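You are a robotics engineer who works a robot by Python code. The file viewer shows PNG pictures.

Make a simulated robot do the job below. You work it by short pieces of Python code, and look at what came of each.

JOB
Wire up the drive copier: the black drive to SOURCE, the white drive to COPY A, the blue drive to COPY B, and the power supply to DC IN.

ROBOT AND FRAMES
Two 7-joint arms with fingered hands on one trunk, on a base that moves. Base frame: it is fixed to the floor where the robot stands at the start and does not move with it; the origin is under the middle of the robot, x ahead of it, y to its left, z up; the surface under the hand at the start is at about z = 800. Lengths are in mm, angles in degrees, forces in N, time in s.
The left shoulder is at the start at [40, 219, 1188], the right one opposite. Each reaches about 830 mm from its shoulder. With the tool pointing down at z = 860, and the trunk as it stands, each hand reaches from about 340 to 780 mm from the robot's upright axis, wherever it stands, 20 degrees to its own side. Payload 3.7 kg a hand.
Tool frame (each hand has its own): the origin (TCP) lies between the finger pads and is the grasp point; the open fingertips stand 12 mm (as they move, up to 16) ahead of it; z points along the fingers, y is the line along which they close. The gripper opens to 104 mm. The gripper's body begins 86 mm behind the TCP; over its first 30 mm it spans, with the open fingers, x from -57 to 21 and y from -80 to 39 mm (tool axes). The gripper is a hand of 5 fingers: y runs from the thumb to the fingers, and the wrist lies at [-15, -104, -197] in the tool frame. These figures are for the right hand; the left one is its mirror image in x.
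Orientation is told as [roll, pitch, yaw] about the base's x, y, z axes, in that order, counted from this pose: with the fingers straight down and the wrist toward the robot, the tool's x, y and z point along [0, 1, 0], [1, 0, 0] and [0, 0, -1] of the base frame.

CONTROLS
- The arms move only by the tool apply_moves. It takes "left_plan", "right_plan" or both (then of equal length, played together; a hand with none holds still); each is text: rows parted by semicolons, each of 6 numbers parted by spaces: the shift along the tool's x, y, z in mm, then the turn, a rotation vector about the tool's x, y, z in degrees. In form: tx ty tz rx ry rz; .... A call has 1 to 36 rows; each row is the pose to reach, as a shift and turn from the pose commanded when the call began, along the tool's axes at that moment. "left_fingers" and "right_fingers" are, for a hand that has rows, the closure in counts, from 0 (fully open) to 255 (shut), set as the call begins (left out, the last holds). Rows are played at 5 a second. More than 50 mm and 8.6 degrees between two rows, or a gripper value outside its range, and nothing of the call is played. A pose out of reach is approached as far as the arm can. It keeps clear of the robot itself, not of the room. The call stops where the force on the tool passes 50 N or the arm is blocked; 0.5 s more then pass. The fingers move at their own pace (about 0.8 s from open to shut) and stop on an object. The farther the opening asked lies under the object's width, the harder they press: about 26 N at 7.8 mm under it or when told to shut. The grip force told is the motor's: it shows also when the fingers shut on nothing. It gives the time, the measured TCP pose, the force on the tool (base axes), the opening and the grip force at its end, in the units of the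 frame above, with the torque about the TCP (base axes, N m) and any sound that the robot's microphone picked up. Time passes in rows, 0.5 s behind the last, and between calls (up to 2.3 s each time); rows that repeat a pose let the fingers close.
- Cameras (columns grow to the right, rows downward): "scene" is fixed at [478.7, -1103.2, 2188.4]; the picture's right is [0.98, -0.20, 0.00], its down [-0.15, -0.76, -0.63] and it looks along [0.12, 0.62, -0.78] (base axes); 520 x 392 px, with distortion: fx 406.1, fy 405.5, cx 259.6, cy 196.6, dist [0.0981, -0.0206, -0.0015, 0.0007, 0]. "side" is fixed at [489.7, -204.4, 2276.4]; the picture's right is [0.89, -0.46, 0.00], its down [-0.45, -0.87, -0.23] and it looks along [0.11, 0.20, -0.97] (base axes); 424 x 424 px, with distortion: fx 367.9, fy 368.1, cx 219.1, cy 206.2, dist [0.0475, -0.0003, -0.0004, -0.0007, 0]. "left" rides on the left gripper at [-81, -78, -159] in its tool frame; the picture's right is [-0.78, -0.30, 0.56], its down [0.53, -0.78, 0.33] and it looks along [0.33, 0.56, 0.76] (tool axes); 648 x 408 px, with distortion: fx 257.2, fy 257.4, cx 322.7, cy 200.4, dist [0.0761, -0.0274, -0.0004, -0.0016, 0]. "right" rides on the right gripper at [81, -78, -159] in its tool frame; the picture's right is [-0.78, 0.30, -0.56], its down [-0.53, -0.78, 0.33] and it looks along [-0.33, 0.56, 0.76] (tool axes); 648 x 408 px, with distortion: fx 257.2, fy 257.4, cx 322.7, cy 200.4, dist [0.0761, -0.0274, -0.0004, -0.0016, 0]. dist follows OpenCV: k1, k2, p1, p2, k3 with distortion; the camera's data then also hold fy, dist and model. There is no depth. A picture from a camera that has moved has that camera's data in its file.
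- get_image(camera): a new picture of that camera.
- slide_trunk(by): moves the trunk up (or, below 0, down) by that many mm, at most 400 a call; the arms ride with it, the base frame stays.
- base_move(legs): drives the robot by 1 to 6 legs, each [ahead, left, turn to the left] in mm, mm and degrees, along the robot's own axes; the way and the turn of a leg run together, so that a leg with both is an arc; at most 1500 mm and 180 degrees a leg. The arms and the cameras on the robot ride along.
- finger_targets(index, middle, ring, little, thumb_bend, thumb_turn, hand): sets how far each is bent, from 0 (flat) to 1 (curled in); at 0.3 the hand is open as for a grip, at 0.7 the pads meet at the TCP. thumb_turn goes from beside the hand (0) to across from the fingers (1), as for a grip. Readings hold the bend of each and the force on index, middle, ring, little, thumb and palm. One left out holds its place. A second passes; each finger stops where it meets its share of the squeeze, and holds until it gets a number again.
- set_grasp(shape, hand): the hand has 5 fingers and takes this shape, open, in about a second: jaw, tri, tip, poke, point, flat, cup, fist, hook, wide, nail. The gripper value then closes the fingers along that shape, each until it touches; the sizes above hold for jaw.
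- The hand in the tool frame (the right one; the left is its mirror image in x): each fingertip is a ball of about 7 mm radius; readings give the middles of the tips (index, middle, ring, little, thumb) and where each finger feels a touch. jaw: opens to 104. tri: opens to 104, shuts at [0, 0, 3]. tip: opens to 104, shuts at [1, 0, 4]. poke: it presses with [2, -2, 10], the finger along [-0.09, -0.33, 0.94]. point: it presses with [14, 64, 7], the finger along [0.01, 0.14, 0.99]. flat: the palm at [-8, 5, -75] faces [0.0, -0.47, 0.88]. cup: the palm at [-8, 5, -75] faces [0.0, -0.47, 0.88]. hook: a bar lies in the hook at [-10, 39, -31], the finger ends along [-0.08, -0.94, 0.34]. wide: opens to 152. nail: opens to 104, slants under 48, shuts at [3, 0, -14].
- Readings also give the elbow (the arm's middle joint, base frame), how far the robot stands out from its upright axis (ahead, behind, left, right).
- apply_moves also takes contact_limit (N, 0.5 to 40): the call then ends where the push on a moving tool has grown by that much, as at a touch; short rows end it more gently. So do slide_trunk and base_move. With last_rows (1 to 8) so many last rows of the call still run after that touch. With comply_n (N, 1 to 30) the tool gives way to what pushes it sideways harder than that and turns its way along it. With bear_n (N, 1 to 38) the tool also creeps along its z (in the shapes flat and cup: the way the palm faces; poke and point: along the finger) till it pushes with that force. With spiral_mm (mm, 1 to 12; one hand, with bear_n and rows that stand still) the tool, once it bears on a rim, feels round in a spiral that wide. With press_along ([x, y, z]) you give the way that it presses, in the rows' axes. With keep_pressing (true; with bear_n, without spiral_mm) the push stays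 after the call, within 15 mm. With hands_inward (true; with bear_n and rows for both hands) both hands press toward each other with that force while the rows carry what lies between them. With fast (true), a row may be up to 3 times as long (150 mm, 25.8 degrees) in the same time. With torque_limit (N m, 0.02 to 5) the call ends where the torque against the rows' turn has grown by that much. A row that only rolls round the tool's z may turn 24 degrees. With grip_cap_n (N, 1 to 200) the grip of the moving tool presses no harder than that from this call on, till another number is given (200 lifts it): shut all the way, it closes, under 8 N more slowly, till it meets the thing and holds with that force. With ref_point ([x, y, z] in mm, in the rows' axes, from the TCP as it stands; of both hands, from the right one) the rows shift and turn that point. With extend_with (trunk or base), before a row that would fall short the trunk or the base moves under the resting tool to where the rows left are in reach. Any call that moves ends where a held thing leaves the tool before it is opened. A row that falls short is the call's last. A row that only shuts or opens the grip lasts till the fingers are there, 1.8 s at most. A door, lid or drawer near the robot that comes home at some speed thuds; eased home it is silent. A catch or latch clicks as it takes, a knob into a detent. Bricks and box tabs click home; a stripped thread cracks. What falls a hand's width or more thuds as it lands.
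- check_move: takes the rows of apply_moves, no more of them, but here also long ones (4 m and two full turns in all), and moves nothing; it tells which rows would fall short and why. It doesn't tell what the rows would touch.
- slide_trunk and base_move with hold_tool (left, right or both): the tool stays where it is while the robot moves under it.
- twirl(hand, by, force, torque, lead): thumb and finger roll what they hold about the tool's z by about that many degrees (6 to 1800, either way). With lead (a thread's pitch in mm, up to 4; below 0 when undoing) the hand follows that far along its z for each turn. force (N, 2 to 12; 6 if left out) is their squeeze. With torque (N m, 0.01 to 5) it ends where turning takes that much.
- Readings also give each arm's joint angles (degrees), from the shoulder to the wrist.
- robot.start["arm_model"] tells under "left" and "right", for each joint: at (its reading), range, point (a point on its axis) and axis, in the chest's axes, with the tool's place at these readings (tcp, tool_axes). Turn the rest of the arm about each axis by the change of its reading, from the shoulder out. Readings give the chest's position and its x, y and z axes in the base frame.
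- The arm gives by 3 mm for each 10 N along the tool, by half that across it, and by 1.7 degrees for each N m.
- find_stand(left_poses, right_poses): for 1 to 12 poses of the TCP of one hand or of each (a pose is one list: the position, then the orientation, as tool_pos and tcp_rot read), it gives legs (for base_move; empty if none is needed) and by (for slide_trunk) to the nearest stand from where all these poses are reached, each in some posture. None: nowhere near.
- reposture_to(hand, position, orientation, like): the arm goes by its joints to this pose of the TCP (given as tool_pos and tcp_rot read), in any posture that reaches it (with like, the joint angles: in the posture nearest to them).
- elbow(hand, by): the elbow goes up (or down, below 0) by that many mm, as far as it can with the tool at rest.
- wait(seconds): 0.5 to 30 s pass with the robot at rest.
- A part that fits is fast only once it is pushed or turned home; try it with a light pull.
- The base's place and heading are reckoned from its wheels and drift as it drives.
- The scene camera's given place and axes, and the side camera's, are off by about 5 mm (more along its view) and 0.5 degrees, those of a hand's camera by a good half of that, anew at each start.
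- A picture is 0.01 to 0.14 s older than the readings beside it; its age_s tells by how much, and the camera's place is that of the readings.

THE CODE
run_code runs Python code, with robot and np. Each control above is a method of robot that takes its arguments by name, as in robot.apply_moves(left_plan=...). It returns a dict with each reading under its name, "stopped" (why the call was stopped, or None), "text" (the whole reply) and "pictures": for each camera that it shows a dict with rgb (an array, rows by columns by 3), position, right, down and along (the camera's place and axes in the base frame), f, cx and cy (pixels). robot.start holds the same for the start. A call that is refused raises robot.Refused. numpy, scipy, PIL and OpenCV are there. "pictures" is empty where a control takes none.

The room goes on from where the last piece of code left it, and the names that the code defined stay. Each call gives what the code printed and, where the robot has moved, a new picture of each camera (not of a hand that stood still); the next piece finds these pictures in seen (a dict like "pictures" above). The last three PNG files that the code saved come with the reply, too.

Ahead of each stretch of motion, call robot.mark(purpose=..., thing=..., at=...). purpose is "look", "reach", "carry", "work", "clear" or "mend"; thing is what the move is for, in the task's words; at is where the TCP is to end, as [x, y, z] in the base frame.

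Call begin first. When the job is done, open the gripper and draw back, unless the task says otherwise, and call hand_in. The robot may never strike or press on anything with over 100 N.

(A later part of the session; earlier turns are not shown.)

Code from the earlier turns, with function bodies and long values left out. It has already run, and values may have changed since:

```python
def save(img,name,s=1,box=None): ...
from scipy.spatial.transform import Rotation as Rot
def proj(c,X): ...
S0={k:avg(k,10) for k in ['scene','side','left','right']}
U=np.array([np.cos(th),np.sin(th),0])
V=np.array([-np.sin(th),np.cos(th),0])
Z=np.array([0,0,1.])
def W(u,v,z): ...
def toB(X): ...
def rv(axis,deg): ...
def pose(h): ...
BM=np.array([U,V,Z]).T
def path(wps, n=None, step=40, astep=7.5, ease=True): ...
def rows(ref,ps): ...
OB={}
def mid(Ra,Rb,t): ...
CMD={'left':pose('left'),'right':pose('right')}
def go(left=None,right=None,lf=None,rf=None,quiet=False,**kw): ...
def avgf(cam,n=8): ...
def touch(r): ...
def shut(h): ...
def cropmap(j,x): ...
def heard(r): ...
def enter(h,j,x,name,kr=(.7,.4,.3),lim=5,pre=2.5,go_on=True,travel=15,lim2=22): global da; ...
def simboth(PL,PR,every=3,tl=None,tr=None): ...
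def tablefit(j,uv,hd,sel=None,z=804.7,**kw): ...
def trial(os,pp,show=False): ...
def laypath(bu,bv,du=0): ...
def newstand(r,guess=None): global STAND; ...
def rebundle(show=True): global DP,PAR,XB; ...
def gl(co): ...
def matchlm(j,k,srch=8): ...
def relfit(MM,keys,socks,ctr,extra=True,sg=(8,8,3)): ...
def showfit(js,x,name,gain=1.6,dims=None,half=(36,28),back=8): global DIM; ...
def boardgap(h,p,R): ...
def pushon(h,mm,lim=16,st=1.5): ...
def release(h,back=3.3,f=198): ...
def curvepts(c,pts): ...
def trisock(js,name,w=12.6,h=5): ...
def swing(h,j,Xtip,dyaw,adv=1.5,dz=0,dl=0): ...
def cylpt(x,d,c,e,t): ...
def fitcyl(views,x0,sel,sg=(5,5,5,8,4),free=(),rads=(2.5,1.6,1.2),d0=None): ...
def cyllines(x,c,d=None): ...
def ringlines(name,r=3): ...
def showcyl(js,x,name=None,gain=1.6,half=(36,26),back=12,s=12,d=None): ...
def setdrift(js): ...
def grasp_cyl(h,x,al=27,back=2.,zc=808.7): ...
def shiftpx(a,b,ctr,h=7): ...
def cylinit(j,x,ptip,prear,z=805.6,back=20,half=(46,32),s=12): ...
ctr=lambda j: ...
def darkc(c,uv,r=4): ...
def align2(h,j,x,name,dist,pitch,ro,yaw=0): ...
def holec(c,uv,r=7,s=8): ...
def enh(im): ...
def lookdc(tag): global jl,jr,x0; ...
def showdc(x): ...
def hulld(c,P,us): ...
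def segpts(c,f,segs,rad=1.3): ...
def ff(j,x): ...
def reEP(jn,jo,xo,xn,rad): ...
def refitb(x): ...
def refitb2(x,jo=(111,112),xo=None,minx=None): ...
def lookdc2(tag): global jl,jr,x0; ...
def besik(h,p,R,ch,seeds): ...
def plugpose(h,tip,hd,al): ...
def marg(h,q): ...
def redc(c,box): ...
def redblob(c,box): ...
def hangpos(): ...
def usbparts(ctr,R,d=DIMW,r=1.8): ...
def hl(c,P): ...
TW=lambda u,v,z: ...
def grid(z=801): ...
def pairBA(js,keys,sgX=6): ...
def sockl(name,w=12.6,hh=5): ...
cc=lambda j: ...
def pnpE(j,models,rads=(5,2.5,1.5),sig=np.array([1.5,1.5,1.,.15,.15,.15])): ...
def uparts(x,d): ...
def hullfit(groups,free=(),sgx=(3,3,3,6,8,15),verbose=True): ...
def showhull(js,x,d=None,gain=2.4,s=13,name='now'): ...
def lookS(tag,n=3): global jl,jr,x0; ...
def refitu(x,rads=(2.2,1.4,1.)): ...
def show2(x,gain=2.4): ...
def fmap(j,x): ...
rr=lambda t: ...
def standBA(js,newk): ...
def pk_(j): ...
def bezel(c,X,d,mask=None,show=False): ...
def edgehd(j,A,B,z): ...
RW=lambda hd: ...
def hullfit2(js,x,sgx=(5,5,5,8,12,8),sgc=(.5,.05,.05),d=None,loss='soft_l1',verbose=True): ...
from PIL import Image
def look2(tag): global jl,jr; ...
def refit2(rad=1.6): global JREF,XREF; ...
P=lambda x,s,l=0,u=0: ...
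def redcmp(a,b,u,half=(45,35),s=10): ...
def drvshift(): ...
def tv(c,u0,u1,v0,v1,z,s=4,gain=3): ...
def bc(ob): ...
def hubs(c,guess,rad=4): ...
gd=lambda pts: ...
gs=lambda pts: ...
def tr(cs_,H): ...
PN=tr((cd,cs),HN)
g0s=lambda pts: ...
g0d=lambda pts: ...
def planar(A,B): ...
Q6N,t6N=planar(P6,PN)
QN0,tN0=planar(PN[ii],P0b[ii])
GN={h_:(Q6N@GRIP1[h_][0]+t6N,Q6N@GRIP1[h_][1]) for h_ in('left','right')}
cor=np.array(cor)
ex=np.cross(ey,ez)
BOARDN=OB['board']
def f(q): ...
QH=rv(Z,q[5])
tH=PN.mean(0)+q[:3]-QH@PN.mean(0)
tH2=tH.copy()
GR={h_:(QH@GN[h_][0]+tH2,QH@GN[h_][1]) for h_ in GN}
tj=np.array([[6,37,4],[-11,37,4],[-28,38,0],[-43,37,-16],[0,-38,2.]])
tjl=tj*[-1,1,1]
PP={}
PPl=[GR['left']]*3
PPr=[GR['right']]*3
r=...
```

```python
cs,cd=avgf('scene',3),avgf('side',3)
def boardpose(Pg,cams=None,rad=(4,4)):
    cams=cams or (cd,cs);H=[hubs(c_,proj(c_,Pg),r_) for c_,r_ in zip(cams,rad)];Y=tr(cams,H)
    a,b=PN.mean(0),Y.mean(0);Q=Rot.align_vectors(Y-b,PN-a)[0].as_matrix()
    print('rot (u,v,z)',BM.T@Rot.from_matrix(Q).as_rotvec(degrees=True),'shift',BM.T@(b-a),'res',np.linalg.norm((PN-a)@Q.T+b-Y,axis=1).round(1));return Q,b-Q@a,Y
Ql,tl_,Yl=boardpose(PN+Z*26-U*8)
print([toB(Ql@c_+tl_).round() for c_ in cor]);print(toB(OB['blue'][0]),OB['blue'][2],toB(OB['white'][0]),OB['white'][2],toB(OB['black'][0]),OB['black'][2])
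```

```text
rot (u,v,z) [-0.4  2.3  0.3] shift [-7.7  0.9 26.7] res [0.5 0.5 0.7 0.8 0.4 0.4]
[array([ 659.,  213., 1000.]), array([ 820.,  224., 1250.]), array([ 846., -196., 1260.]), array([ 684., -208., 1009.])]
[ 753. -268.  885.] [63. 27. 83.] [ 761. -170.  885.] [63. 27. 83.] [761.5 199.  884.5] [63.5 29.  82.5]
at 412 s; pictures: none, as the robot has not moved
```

```python
OFF=-30*U-5*V
def comp(A,B): return A[0]@B[0],A[0]@B[1]+A[1]
def inv(A): return A[0].T,-A[0].T@A[1]
Hh=(QH,tH2);Dl=comp(Hh,comp(comp((QN0,tN0+OFF),inv((Ql,tl_))),inv(Hh)))
HN_={h_:CMD[h_] for h_ in('left','right')};m0=(HN_['left'][0]+HN_['right'][0])/2;m1=Dl[0]@m0+Dl[1];Qe=rv(V,-.8)@Dl[0]
print(toB(m0),toB(m1),BM.T@Rot.from_matrix(Qe).as_rotvec(degrees=True))
I3=np.eye(3)
wp=[(m0,I3),(m0-U*100-V*22+Z*4,mid(I3,Qe,.35)),(m0-U*215-V*68-Z*2,mid(I3,Qe,.7)),(m1-U*4+V*14+Z*115,mid(I3,Qe,.95)),(m1-U*10+Z*55,Qe),(m1-U*8+Z*34,Qe)]
MP=path(wp,step=34)
both=lambda MP:{h_:[(m+Q@(HN_[h_][0]-m0),Q@HN_[h_][1]) for m,Q in MP] for h_ in HN_}
PB=both(MP)
foot=np.array([cor[0]+ex*0,cor[3]]);foot=np.array([W(*toB(c_)[:2],968.5)+QN0.T@U*d_ for c_ in foot for d_ in(0,190)]);foot=(foot@Ql.T+tl_)@QH.T+tH2
for m,Q in MP: print(toB(m).round(),'rear corners',[toB(m+Q@(f_-m0)).round().tolist() for f_ in foot[[1,3]]])
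OBs=dict(OB);OB.pop('board');OB.pop('foot')
simboth(PB['left'],PB['right'],every=3)
print(robot.check_move(left_plan=rows(CMD['left'],PB['left']),right_plan=rows(CMD['right'],PB['right']))['text'][:200],r['stands out'])
```

```text
[ 766.6   10.4 1158.3] [ 492.8 -122.6  971.9] [ 0.4 -3.1 -2.6]
[ 747.    7. 1160.] rear corners [[824.0, 220.0, 991.0], [850.0, -201.0, 993.0]]
[ 716.    1. 1161.] rear corners [[794.0, 213.0, 993.0], [818.0, -207.0, 995.0]]
[ 685.   -7. 1162.] rear corners [[765.0, 205.0, 994.0], [787.0, -215.0, 996.0]]
[ 654.  -15. 1162.] rear corners [[736.0, 196.0, 995.0], [756.0, -225.0, 997.0]]
[ 622.  -26. 1161.] rear corners [[706.0, 185.0, 995.0], [724.0, -235.0, 996.0]]
[ 591.  -38. 1160.] rear corners [[676.0, 173.0, 994.0], [693.0, -248.0, 995.0]]
[ 563.  -51. 1158.] rear corners [[650.0, 159.0, 992.0], [665.0, -261.0, 993.0]]
[ 539.  -66. 1152.] rear corners [[628.0, 145.0, 987.0], [641.0, -276.0, 988.0]]
[ 515.  -83. 1133.] rear corners [[605.0, 127.0, 969.0], [617.0, -293.0, 970.0]]
[ 496.  -99. 1107.] rear corners [[588.0, 111.0, 944.0], [598.0, -310.0, 944.0]]
[ 488. -111. 1081.] rear corners [[581.0, 99.0, 917.0], [589.0, -322.0, 917.0]]
[ 484. -120. 1050.] rear corners [[577.0, 90.0, 886.0], [586.0, -331.0, 886.0]]
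[ 483. -123. 1022.] rear corners [[577.0, 87.0, 859.0], [585.0, -334.0, 859.0]]
[ 485. -123. 1006.] rear corners [[578.0, 87.0, 843.0], [587.0, -334.0, 843.0]]
r 0 [ 757. -172. 1160.] [ 53.  15.   1.  74.  73. -80.  63.] err0 ('wall', np.float64(89.3), 11) other None
r 3 [ 660. -195. 1162.] [ 39.  20.   8. 101.  76. -85.  75.] err0 ('fan', np.float64(93.3), 49) other None
r 6 [ 567. -231. 1157.] [ 25.  23.  20. 119.  85. -90.  80.] err0 ('fan', np.float64(92.6), 49) other None
r 9 [ 499. -279. 1107.] [  9.  21.  37. 124.  94. -95.  71.] err0 ('fan', np.float64(137.2), 49) other None
r 12 [ 484. -302. 1021.] [ -1.  15.  41. 117.  93. -97.  52.] err0 ('ycoil', np.float64(120.4), 26) other None
r 13 [ 486. -302. 1005.] [ -1.  14.  41. 115.  93. -96.  49.] err0 ('ycoil', np.float64(107.3), 26) other None
l 0 [ 738.  187. 1160.] [ 60.  52. -39.  76. 118. -53.  58.] err0 ('wall', np.float64(114.8), 11) other 336
l 3 [ 647.  164. 1163.] [ 48.  67. -36. 102. 121. -41.  66.] err0 ('black', np.float64(140.5), 3) other 336
l 6 [ 558.  128. 1158.] [ 37.  82. -35. 124. 126. -25.  67.] err0 ('black', np.float64(181.1), 3) other 336
l 9 [ 494.   81. 1108.] [ 31.  87. -45. 139. 106.  -7.  79.] err0 ('black', np.float64(203.0), 3) other 336
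l 12 [ 481.   57. 1023.] [ 10.  75. -39. 135.  66.  -5. 100.] err0 ('pfan', np.float64(140.0), 2) other 336
l 13 [ 483.   57. 1007.] [ 13.  74. -45. 133.  66.  -2.  98.] err0 ('pfan', np.float64(125.7), 2) other 336
every row is in reach
left fingertips at the last pose, as now bent (base frame): [[470.0, 145.0, 1010.0], [462.0, 146.0, 996.0], [454.0, 146.0, 982.0], [448.0, 158.0, 967.0], [456.0, 145.0, 1010.0]]
 [695.0, 321.0, 528.0, 383.0]
at 412 s; pictures: scene, side
```

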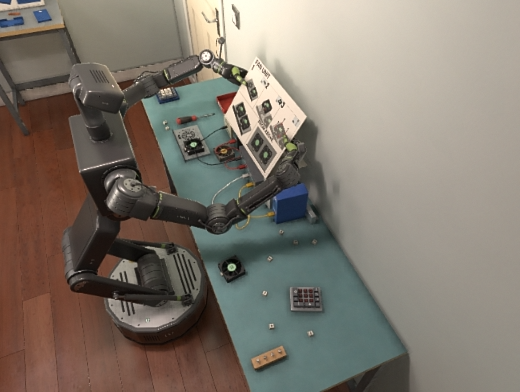

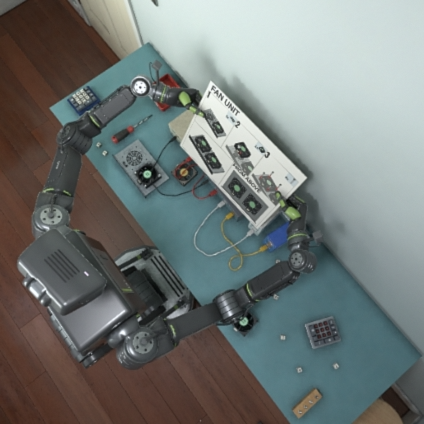

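```python
robot.mark(purpose='carry',thing='instruction board back to its place',at=[float(v) for v in m1+Qe@(HN_['right'][0]-m0)])
r=go(left=PB['left'],right=PB['right']);print(heard(r),touch(r))
cs,cd=avgf('scene',3),avgf('side',3)
Tn=comp(inv(Hh),comp((MP[-1][1],MP[-1][0]-MP[-1][1]@m0),comp(Hh,(Ql,tl_))))
Q2,t2,Y2=boardpose(PN@Tn[0].T+Tn[1],rad=(3,3))
print('from the start place',BM.T@((Q2@PN.mean(0)+t2)-(QN0@PN.mean(0)+tN0)),BM.T@Rot.from_matrix(Q2@QN0.T).as_rotvec(degrees=True))
save(cs['rgb'].astype(np.uint8),'c.png',6,box=(160,110,330,270))
```

```text
t 415.8 stopped: None
  left uvz [ 483.3   58.4 1007.9] {'tcp_rot': [-89.6, 21.7, 11.7], 'contact_force': [-0.4, -1.4, -1.2], 'torque': [-0.05, 0.03, 0.09], 'finger_gap': 0.4, 'finger_force': 26.5, 'finger forces': [14.0, 4.2, 2.9, 0.0, 20.4, 0.0], 'joint angles': [13.3, 75.5, -46.4, 133.5, 58.8, -0.9, 105.2]}
  right uvz [ 484.2 -299.2 1004.2] {'tcp_rot': [90.0, 21.7, 11.7], 'contact_force': [-0.9, 2.9, -2.4], 'torque': [0.02, -0.01, -0.06], 'finger_gap': 0.0, 'finger_force': 26.0, 'finger forces': [17.9, 3.4, 4.5, 0.0, 25.2, 0.1], 'joint angles': [-2.6, 13.9, 40.4, 115.9, 92.8, -95.5, 49.5]}
   ["left joints allow a turn about the tool's z of: [360.0, -160.0]", "right joints allow a turn about the tool's z of: [160.0, -140.0]"]
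[] ['left_touch: [[-6.3, -0.3, 4.2], [9.9, -3.2, 1.2], [26.1, -5.7, 0.6], -, [0.9, -3.8, 1.7]]', 'right_touch: [[7.1, 1.1, 4.6], [-9.3, -1.6, 1.9], [-26.9, -4.1, -0.8], -, [0.8, -3.2, 2.8]]']
rot (u,v,z) [ 0.3  0.4 -2.2] shift [-288.4 -129.  -121.2] res [0.9 0.4 0.3 0.6 0.6 0.8]
from the start place [-39.2  -6.2  39.9] [0.3 0.4 0.1]
at 416 s; pictures: scene, right, left, side, c.png
```

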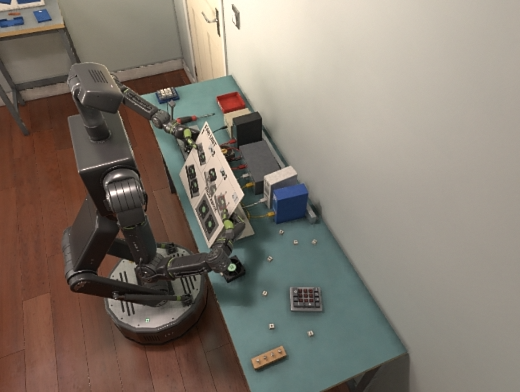

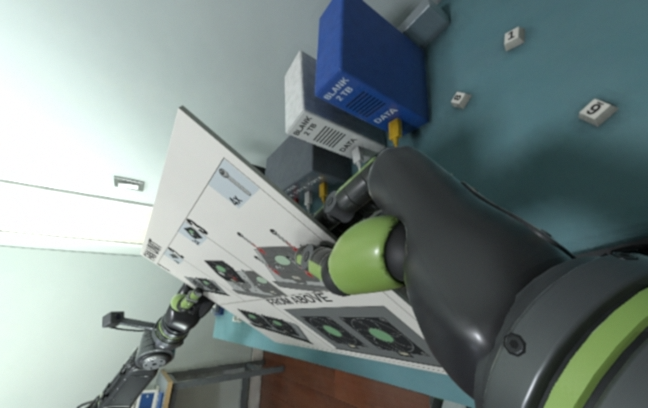

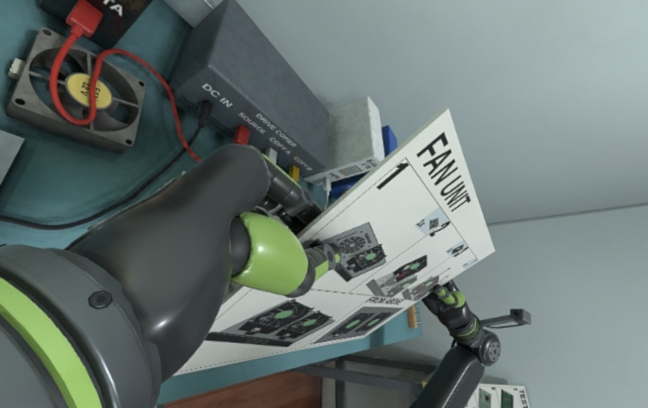

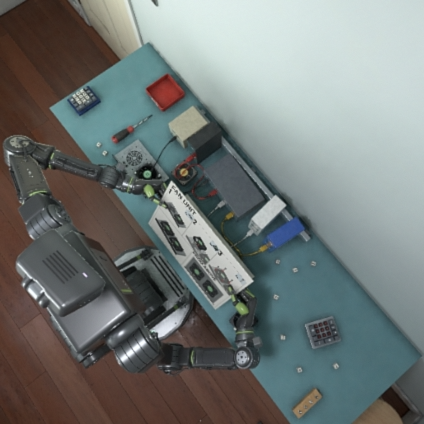

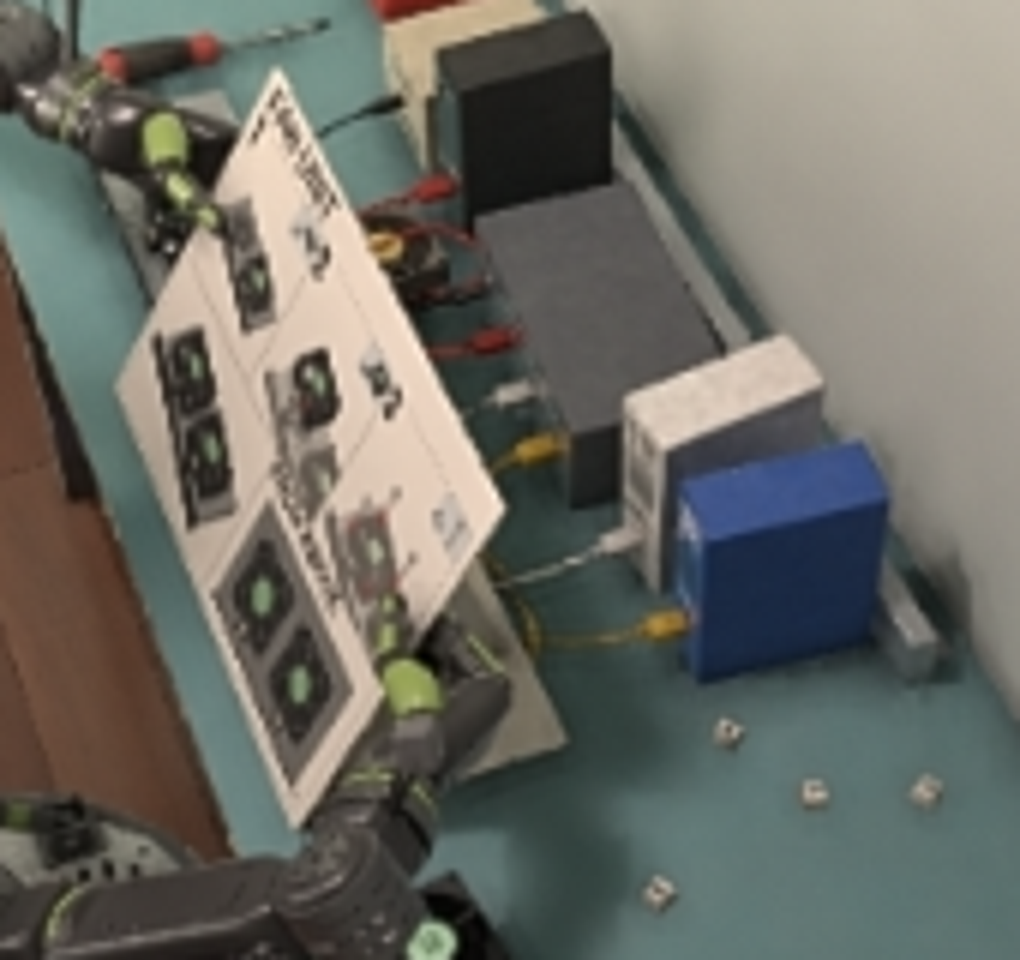

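```python
steps=[(2,-6),(4,-12),(6,-17),(8,-22),(9.5,-26),(10,-29),(10,-32),(10,-34),(10,-36),(10,-38),(10,-40)]
C0={h_:CMD[h_] for h_ in('left','right')}
r=go(**{h_:[(C0[h_][0]+U*a+Z*b,C0[h_][1]) for a,b in steps] for h_ in C0},contact_limit=4.5);print(heard(r))
cs,cd=avgf('scene',3),avgf('side',3)
dm=(pose('left')[0]+pose('right')[0]-C0['left'][0]-C0['right'][0])/2
Q3,t3,Y3=boardpose(Y2+dm,rad=(3,3))
print('from the start place',BM.T@((Q3@PN.mean(0)+t3)-(QN0@PN.mean(0)+tN0)),BM.T@Rot.from_matrix(Q3@QN0.T).as_rotvec(degrees=True))
save(cs['rgb'].astype(np.uint8),'c.png',6,box=(160,110,330,270))
```

```text
t 418.6 stopped: stopped in row 11 (right hand): the force on the tool changed by as much as was asked; the commanded pose now lies on the row's line, as far along as the tool got
  left uvz [491.6  56.4 971.9] {'tcp_rot': [-89.5, 21.7, 11.7], 'contact_force': [-0.3, 0.6, -0.4], 'torque': [-0.05, 0.05, 0.0], 'finger_gap': 0.0, 'finger_force': 26.3, 'finger forces': [14.5, 4.0, 2.2, 0.0, 21.5, 0.1], 'joint angles': [21.5, 72.5, -59.5, 127.4, 56.8, 3.6, 103.9]}
  right uvz [ 494.3 -301.8  967.2] {'tcp_rot': [89.9, 21.7, 11.7], 'contact_force': [-1.0, -1.4, 2.4], 'torque': [0.0, -0.04, -0.03], 'finger_gap': 0.0, 'finger_force': 26.2, 'finger forces': [17.2, 3.7, 4.8, 0.1, 27.1, 0.1], 'joint angles': [-4.5, 14.4, 37.2, 110.1, 92.2, -91.8, 42.3]}
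   ["left joints allow a turn about the tool's z of: [360.0, -10.0]", "right joints allow a turn about the tool's z of: [150.0, -130.0]", "stopped in row 11 (right hand): the force on the tool changed by as much as was asked; the commanded pose now lies on the row's line, as far along as the tool got"]
[]
rot (u,v,z) [ 0.3 -0.2 -2. ] shift [-279.3 -130.4 -157. ] res [1.2 1.2 0.9 0.3 0.8 0.8]
from the start place [-30.1  -7.6   4.1] [ 0.3 -0.2  0.3]
at 419 s; pictures: scene, right, left, side, c.png
```

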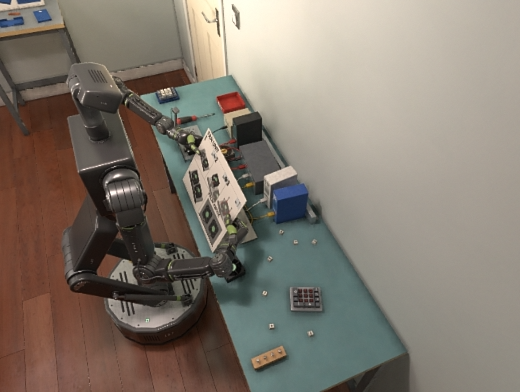

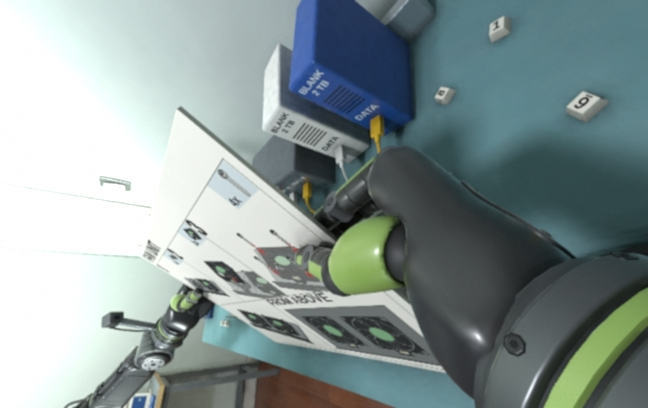

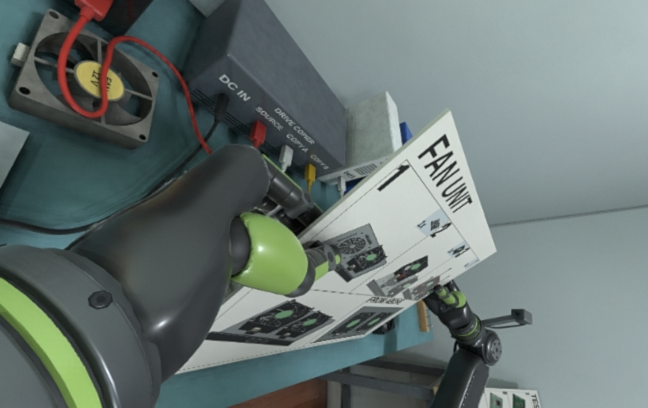

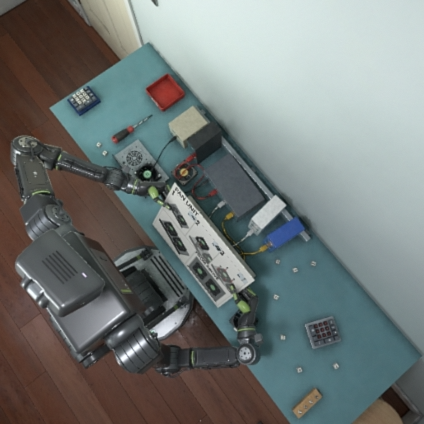

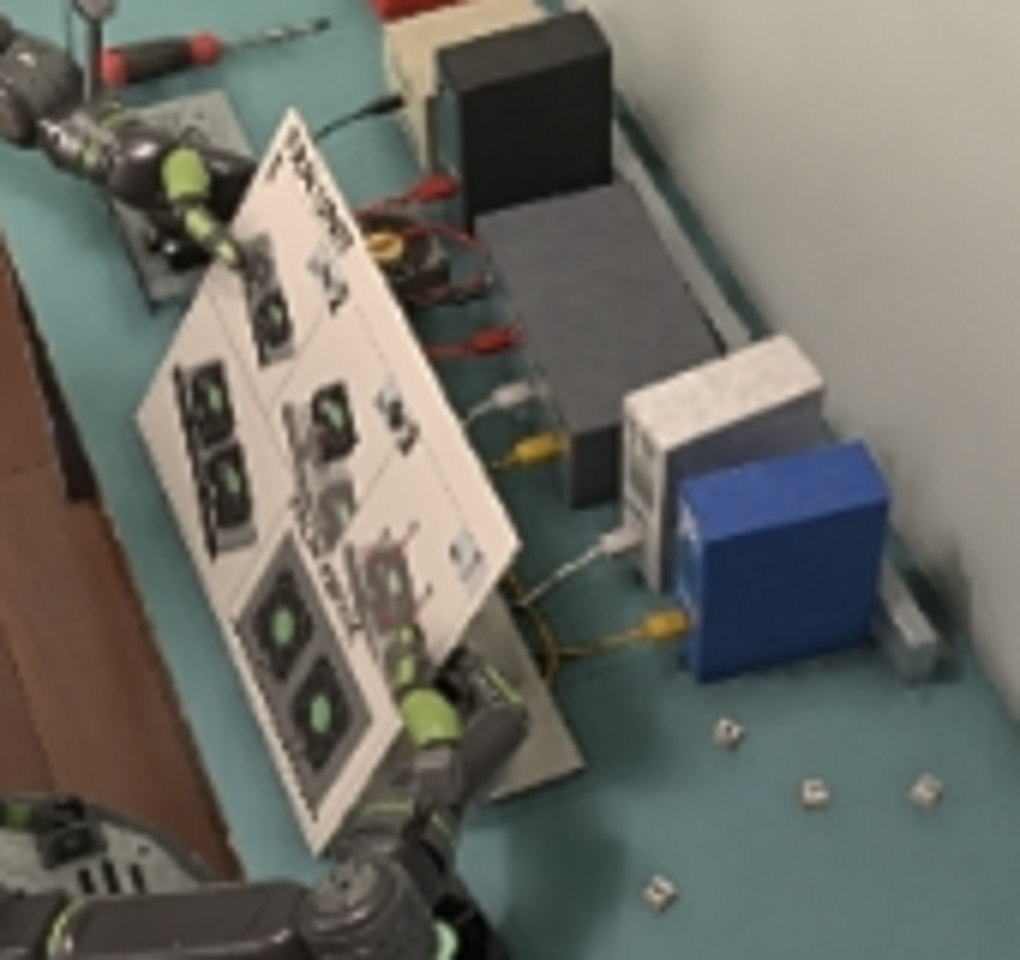

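```python
robot.mark(purpose='clear',thing='instruction board',at=[float(v) for v in CMD['right'][0]])
pl,Rl_=CMD['left'];pr,Rr_=CMD['right']
r=go(left=[(pl-Z*2.5,Rl_)]*3,right=[(pr,Rr_)]*3,lf=120,rf=120);print(heard(r),touch(r))
cs,cd=avgf('scene',3),avgf('side',3)
Q3,t3,Y3=boardpose(Y3,rad=(3,3))
print('from the start place',BM.T@((Q3@PN.mean(0)+t3)-(QN0@PN.mean(0)+tN0)),BM.T@Rot.from_matrix(Q3@QN0.T).as_rotvec(degrees=True))
```

```text
t 419.7 stopped: None
  left uvz [492.4  54.2 968.1] {'tcp_rot': [-89.4, 21.7, 11.7], 'contact_force': [0.3, 0.7, 0.6], 'torque': [0.0, 0.01, -0.01], 'finger_gap': 54.5, 'finger_force': 0.0, 'finger forces': [0.1, 0.0, 0.1, 0.1, 0.0, 0.0], 'joint angles': [21.6, 72.2, -59.8, 127.1, 56.6, 3.7, 103.7]}
  right uvz [ 493.7 -301.4  967.7] {'tcp_rot': [90.1, 21.6, 11.7], 'contact_force': [-0.3, -0.1, 0.0], 'torque': [0.02, 0.06, -0.03], 'finger_gap': 55.4, 'finger_force': 0.0, 'finger forces': [0.0, 0.0, 0.1, 0.0, 0.0, 0.1], 'joint angles': [-4.6, 14.1, 37.2, 110.1, 92.3, -91.7, 42.0]}
   ["left joints allow a turn about the tool's z of: [360.0, -10.0]", "right joints allow a turn about the tool's z of: [150.0, -130.0]"]
[] []
rot (u,v,z) [ 0.1 -2.9 -2.3] shift [-283.4 -129.1 -158.8] res [0.9 0.8 1.8 0.5 1.  0.9]
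from the start place [-34.2  -6.3   2.3] [ 0.1 -2.9 -0. ]
at 420 s; pictures: scene, right, left, side
```

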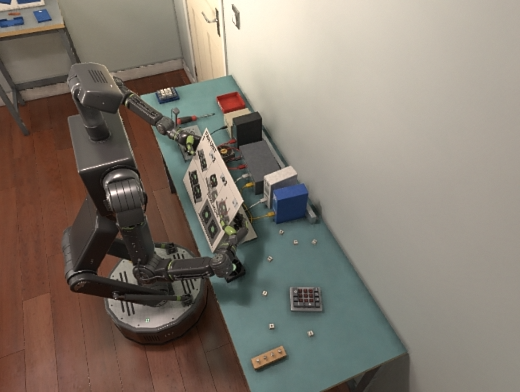

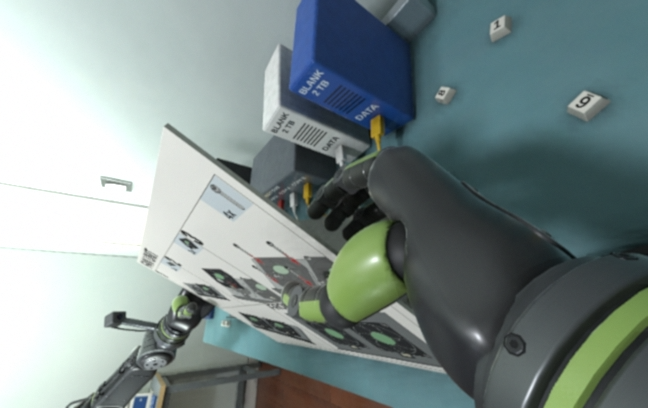

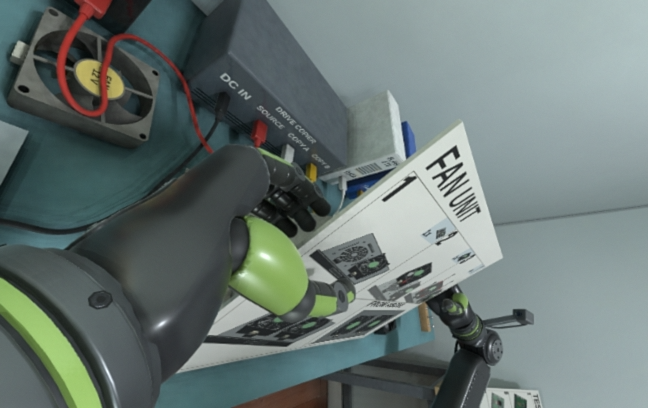

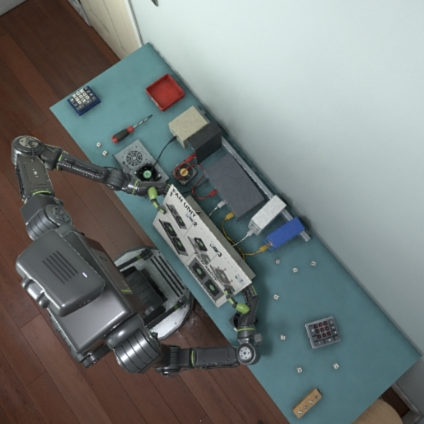

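```python
PO={}
for h_,sg in(('left',1),('right',-1)):
    p,R=CMD[h_];o=-R[:,2];o[2]=0
    PO[h_]=path([(p,R),(p+o*55+Z*3,R),(p+o*100+Z*30-U*4,R),(p+o*(135 if sg>0 else 115)+Z*95-U*14,R)],n=7)
OB['board']=(QH@(Q3@BOARDN[0]+t3)+tH2,QH@Q3@BOARDN[1],BOARDN[2])
to=np.array([[6,59,3],[-11,59,4],[-28,60,0],[-43,57,-19],[0,-60,2.]])
simboth(PO['left'],PO['right'],every=2,tl=to*[-1,1,1],tr=to)
ck=robot.check_move(left_plan=rows(CMD['left'],PO['left']),right_plan=rows(CMD['right'],PO['right']))['text'];print(ck[:100])
if ck.startswith('every row'):
    robot.mark(purpose='clear',thing='instruction board',at=[float(v) for v in PO['right'][-1][0]])
    r=go(left=PO['left'],right=PO['right'],lf=0,rf=0);print(heard(r),touch(r))
```

```text
r 0 [ 495. -320.  968.] [ -4.  16.  38. 107.  94. -93.  41.] err0 ('board', np.float64(36.9), 30) other None
r 2 [ 494. -378.  977.] [ -1.  23.  43.  98.  98. -97.  39.] err0 ('board', np.float64(60.1), 28) other None
r 4 [ 489. -411. 1019.] [   1.   29.   46.   96.  102. -100.   43.] err0 ('board', np.float64(74.0), 16) other None
r 6 [ 482. -417. 1062.] [   2.   33.   48.   99.  106. -101.   50.] err0 ('board', np.float64(72.6), 16) other None
l 0 [492.  76. 970.] [ 30.  76. -69. 126.  49.   9. 113.] err0 ('board', np.float64(38.0), 30) other 373
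l 2 [490. 134. 981.] [ 38.  86. -77. 122.  30.  20. 137.] err0 ('board', np.float64(62.9), 28) other 421
l 4 [ 483.  175. 1024.] [ 39.  95. -74. 123.  20.  27. 152.] err0 ('board', np.float64(81.6), 12) other 428
l 6 [ 477.  191. 1064.] [ 39. 102. -69. 125.  17.  30. 160.] err0 ('board', np.float64(91.5), 16) other 431
every row is in reach
left fingertips at the last pose, as now bent (base frame): [[466.0, 283.0, 10
t 422.3 stopped: None
  left uvz [ 480.3  190.5 1064.7] {'tcp_rot': [-89.4, 21.7, 11.7], 'contact_force': [-1.1, 0.2, 0.0], 'torque': [-0.01, 0.0, 0.02], 'finger_gap': 101.6, 'finger_force': 0.1, 'finger forces': [0.0, 0.0, 0.0, 0.0, 0.1, 0.0], 'joint angles': [47.7, 101.4, -76.2, 124.9, 12.4, 29.5, 164.9]}
  right uvz [ 482.8 -416.3 1063.7] {'tcp_rot': [90.1, 21.4, 11.7], 'contact_force': [0.3, 0.4, -0.3], 'torque': [0.04, -0.01, 0.0], 'finger_gap': 101.4, 'finger_force': 0.1, 'finger forces': [0.1, 0.1, 0.1, 0.1, 0.0, 0.0], 'joint angles': [0.3, 34.3, 47.1, 99.9, 107.6, -98.7, 50.0]}
   ["left joints allow a turn about the tool's z of: [350.0, 0.0]", "right joints allow a turn about the tool's z of: [90.0, -120.0]"]
[] []
at 422 s; pictures: scene, right, left, side
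```

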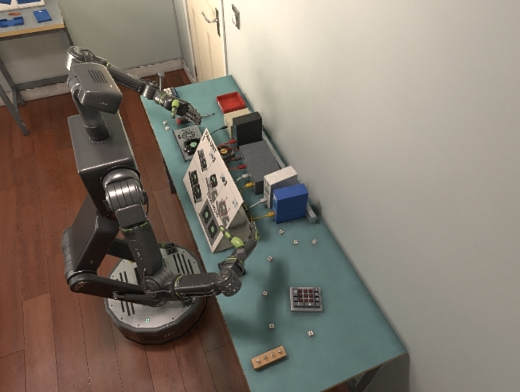

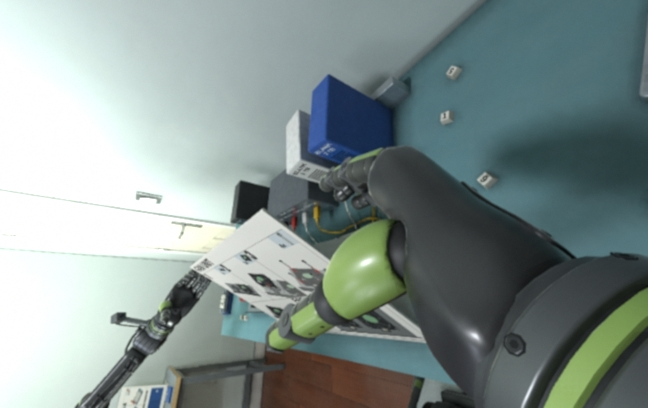

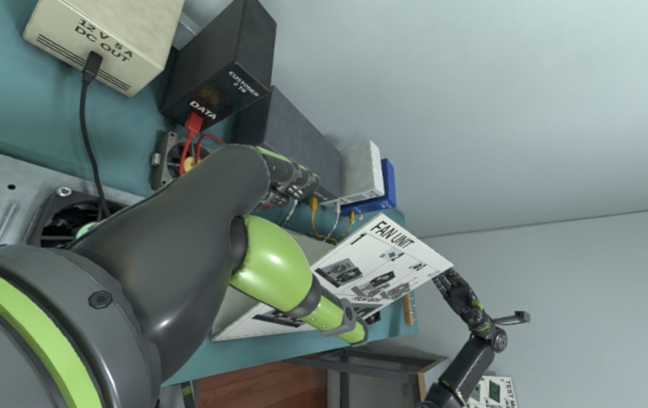

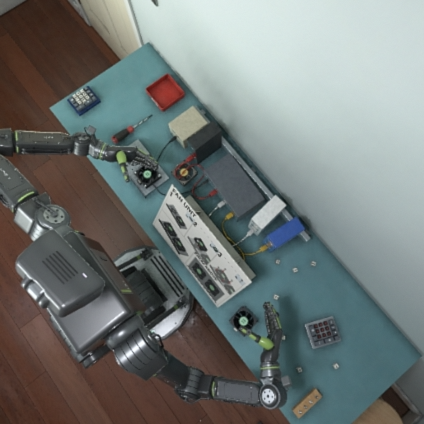

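```python
r=robot.wait(seconds=6);print(heard(r))
cs,cd=avgf('scene',4),avgf('side',4);cl,cr=avgf('left',3),avgf('right',3)
Q4,t4,Y4=boardpose(Y3,rad=(3,3))
print('from the start place',BM.T@((Q4@PN.mean(0)+t4)-(QN0@PN.mean(0)+tN0)),BM.T@Rot.from_matrix(Q4@QN0.T).as_rotvec(degrees=True))
print('corner shifts',[np.linalg.norm(Q4@c_+t4-QN0@c_-tN0).round(1) for c_ in cor])
up=lambda im,s,box:np.array(Image.fromarray(np.clip(im,0,255).astype(np.uint8)[box[1]:box[3],box[0]:box[2]]).resize((int((box[2]-box[0])*s),int((box[3]-box[1])*s)),Image.BICUBIC))
Image.fromarray(np.hstack([up(S0['side']['rgb'],2.4,(40,30,424,424)),up(cd['rgb'],2.4,(40,30,424,424))])).save('a.png')
Image.fromarray(np.hstack([up(S0['scene']['rgb'],3,(125,60,425,392)),up(cs['rgb'],3,(125,60,425,392))])).save('b.png')
Image.fromarray(np.hstack([up(cd['rgb']*1.3,6,(160,115,310,265)),up(cs['rgb']*1.2,7.5,(195,110,315,230))])).save('c.png')
```

```text
[]
rot (u,v,z) [ 0.2 -3.1 -2.4] shift [-283.4 -129.2 -159. ] res [1.2 0.4 1.7 0.8 1.  1. ]
from the start place [-34.2  -6.4   2.1] [ 0.1 -3.1 -0.1]
corner shifts [np.float64(29.3), np.float64(43.7), np.float64(44.5), np.float64(30.2)]
at 428 s; pictures: scene, side, a.png, b.png, c.png
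```

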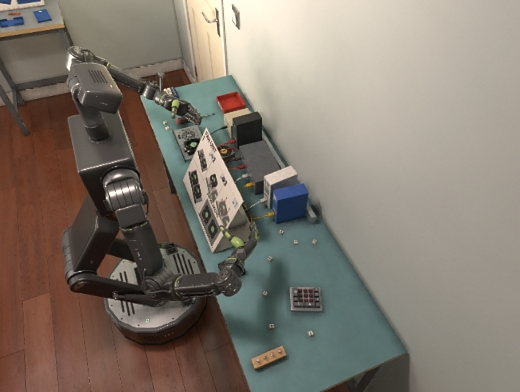

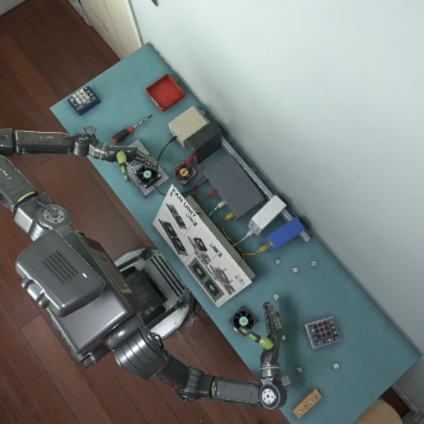

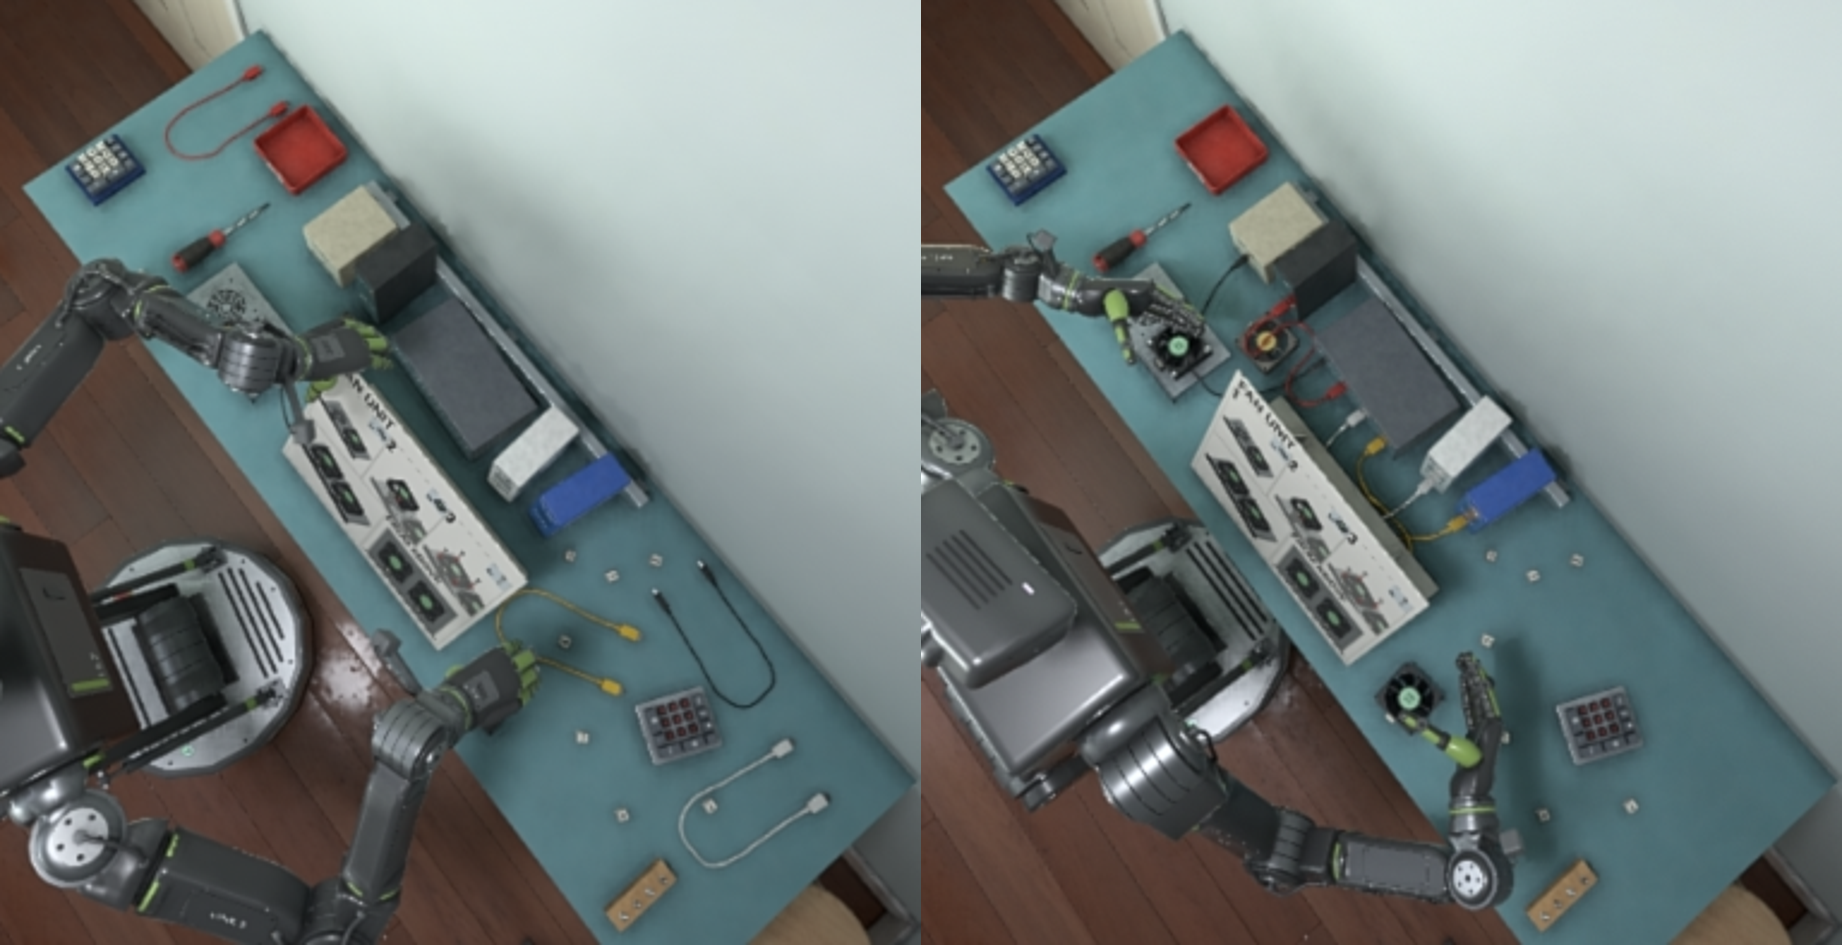

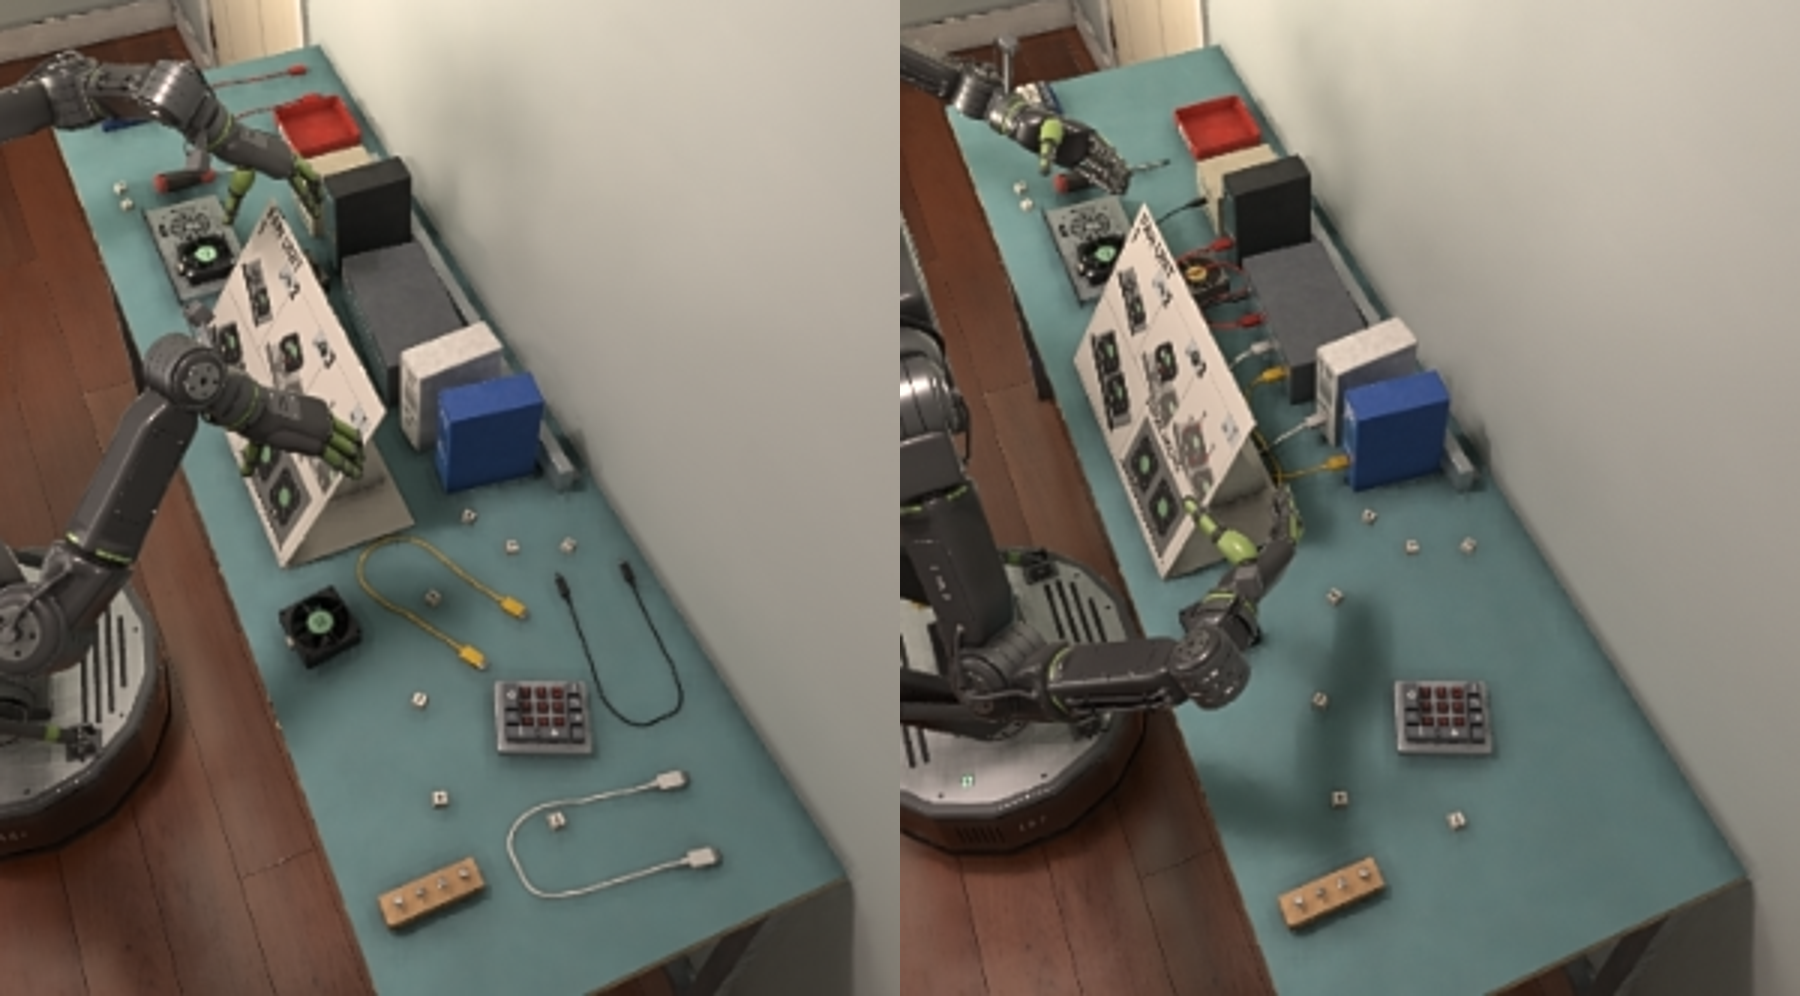

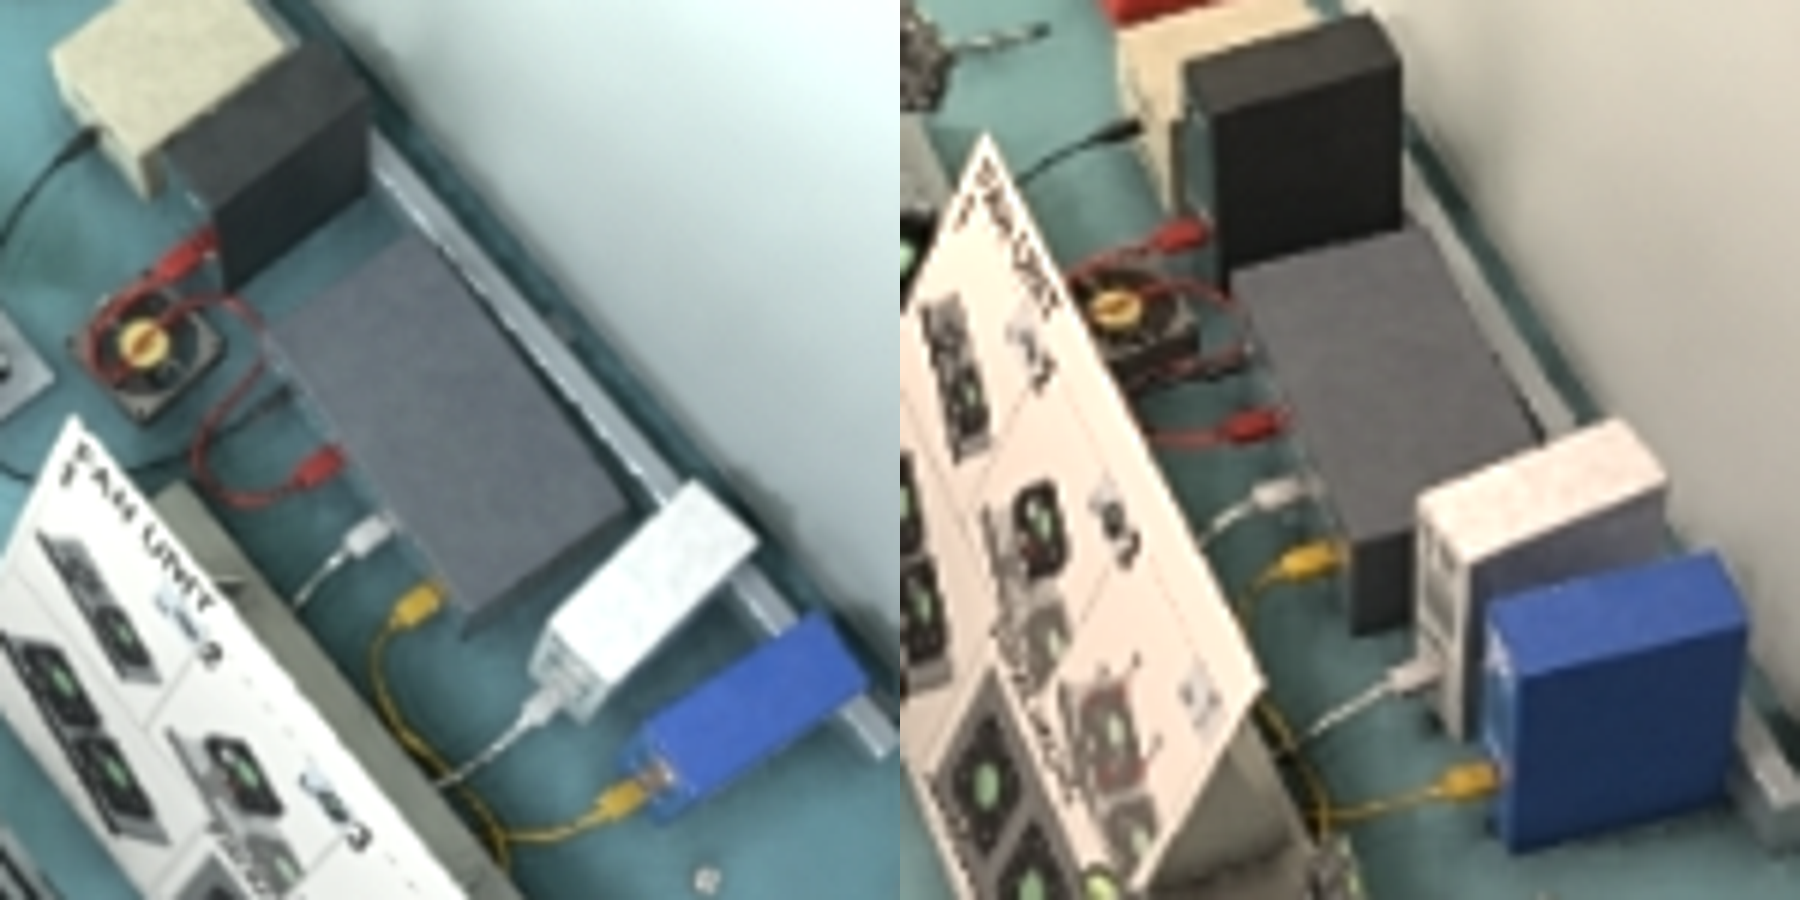

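Request:
hand_in()

```text
Handed in.
```

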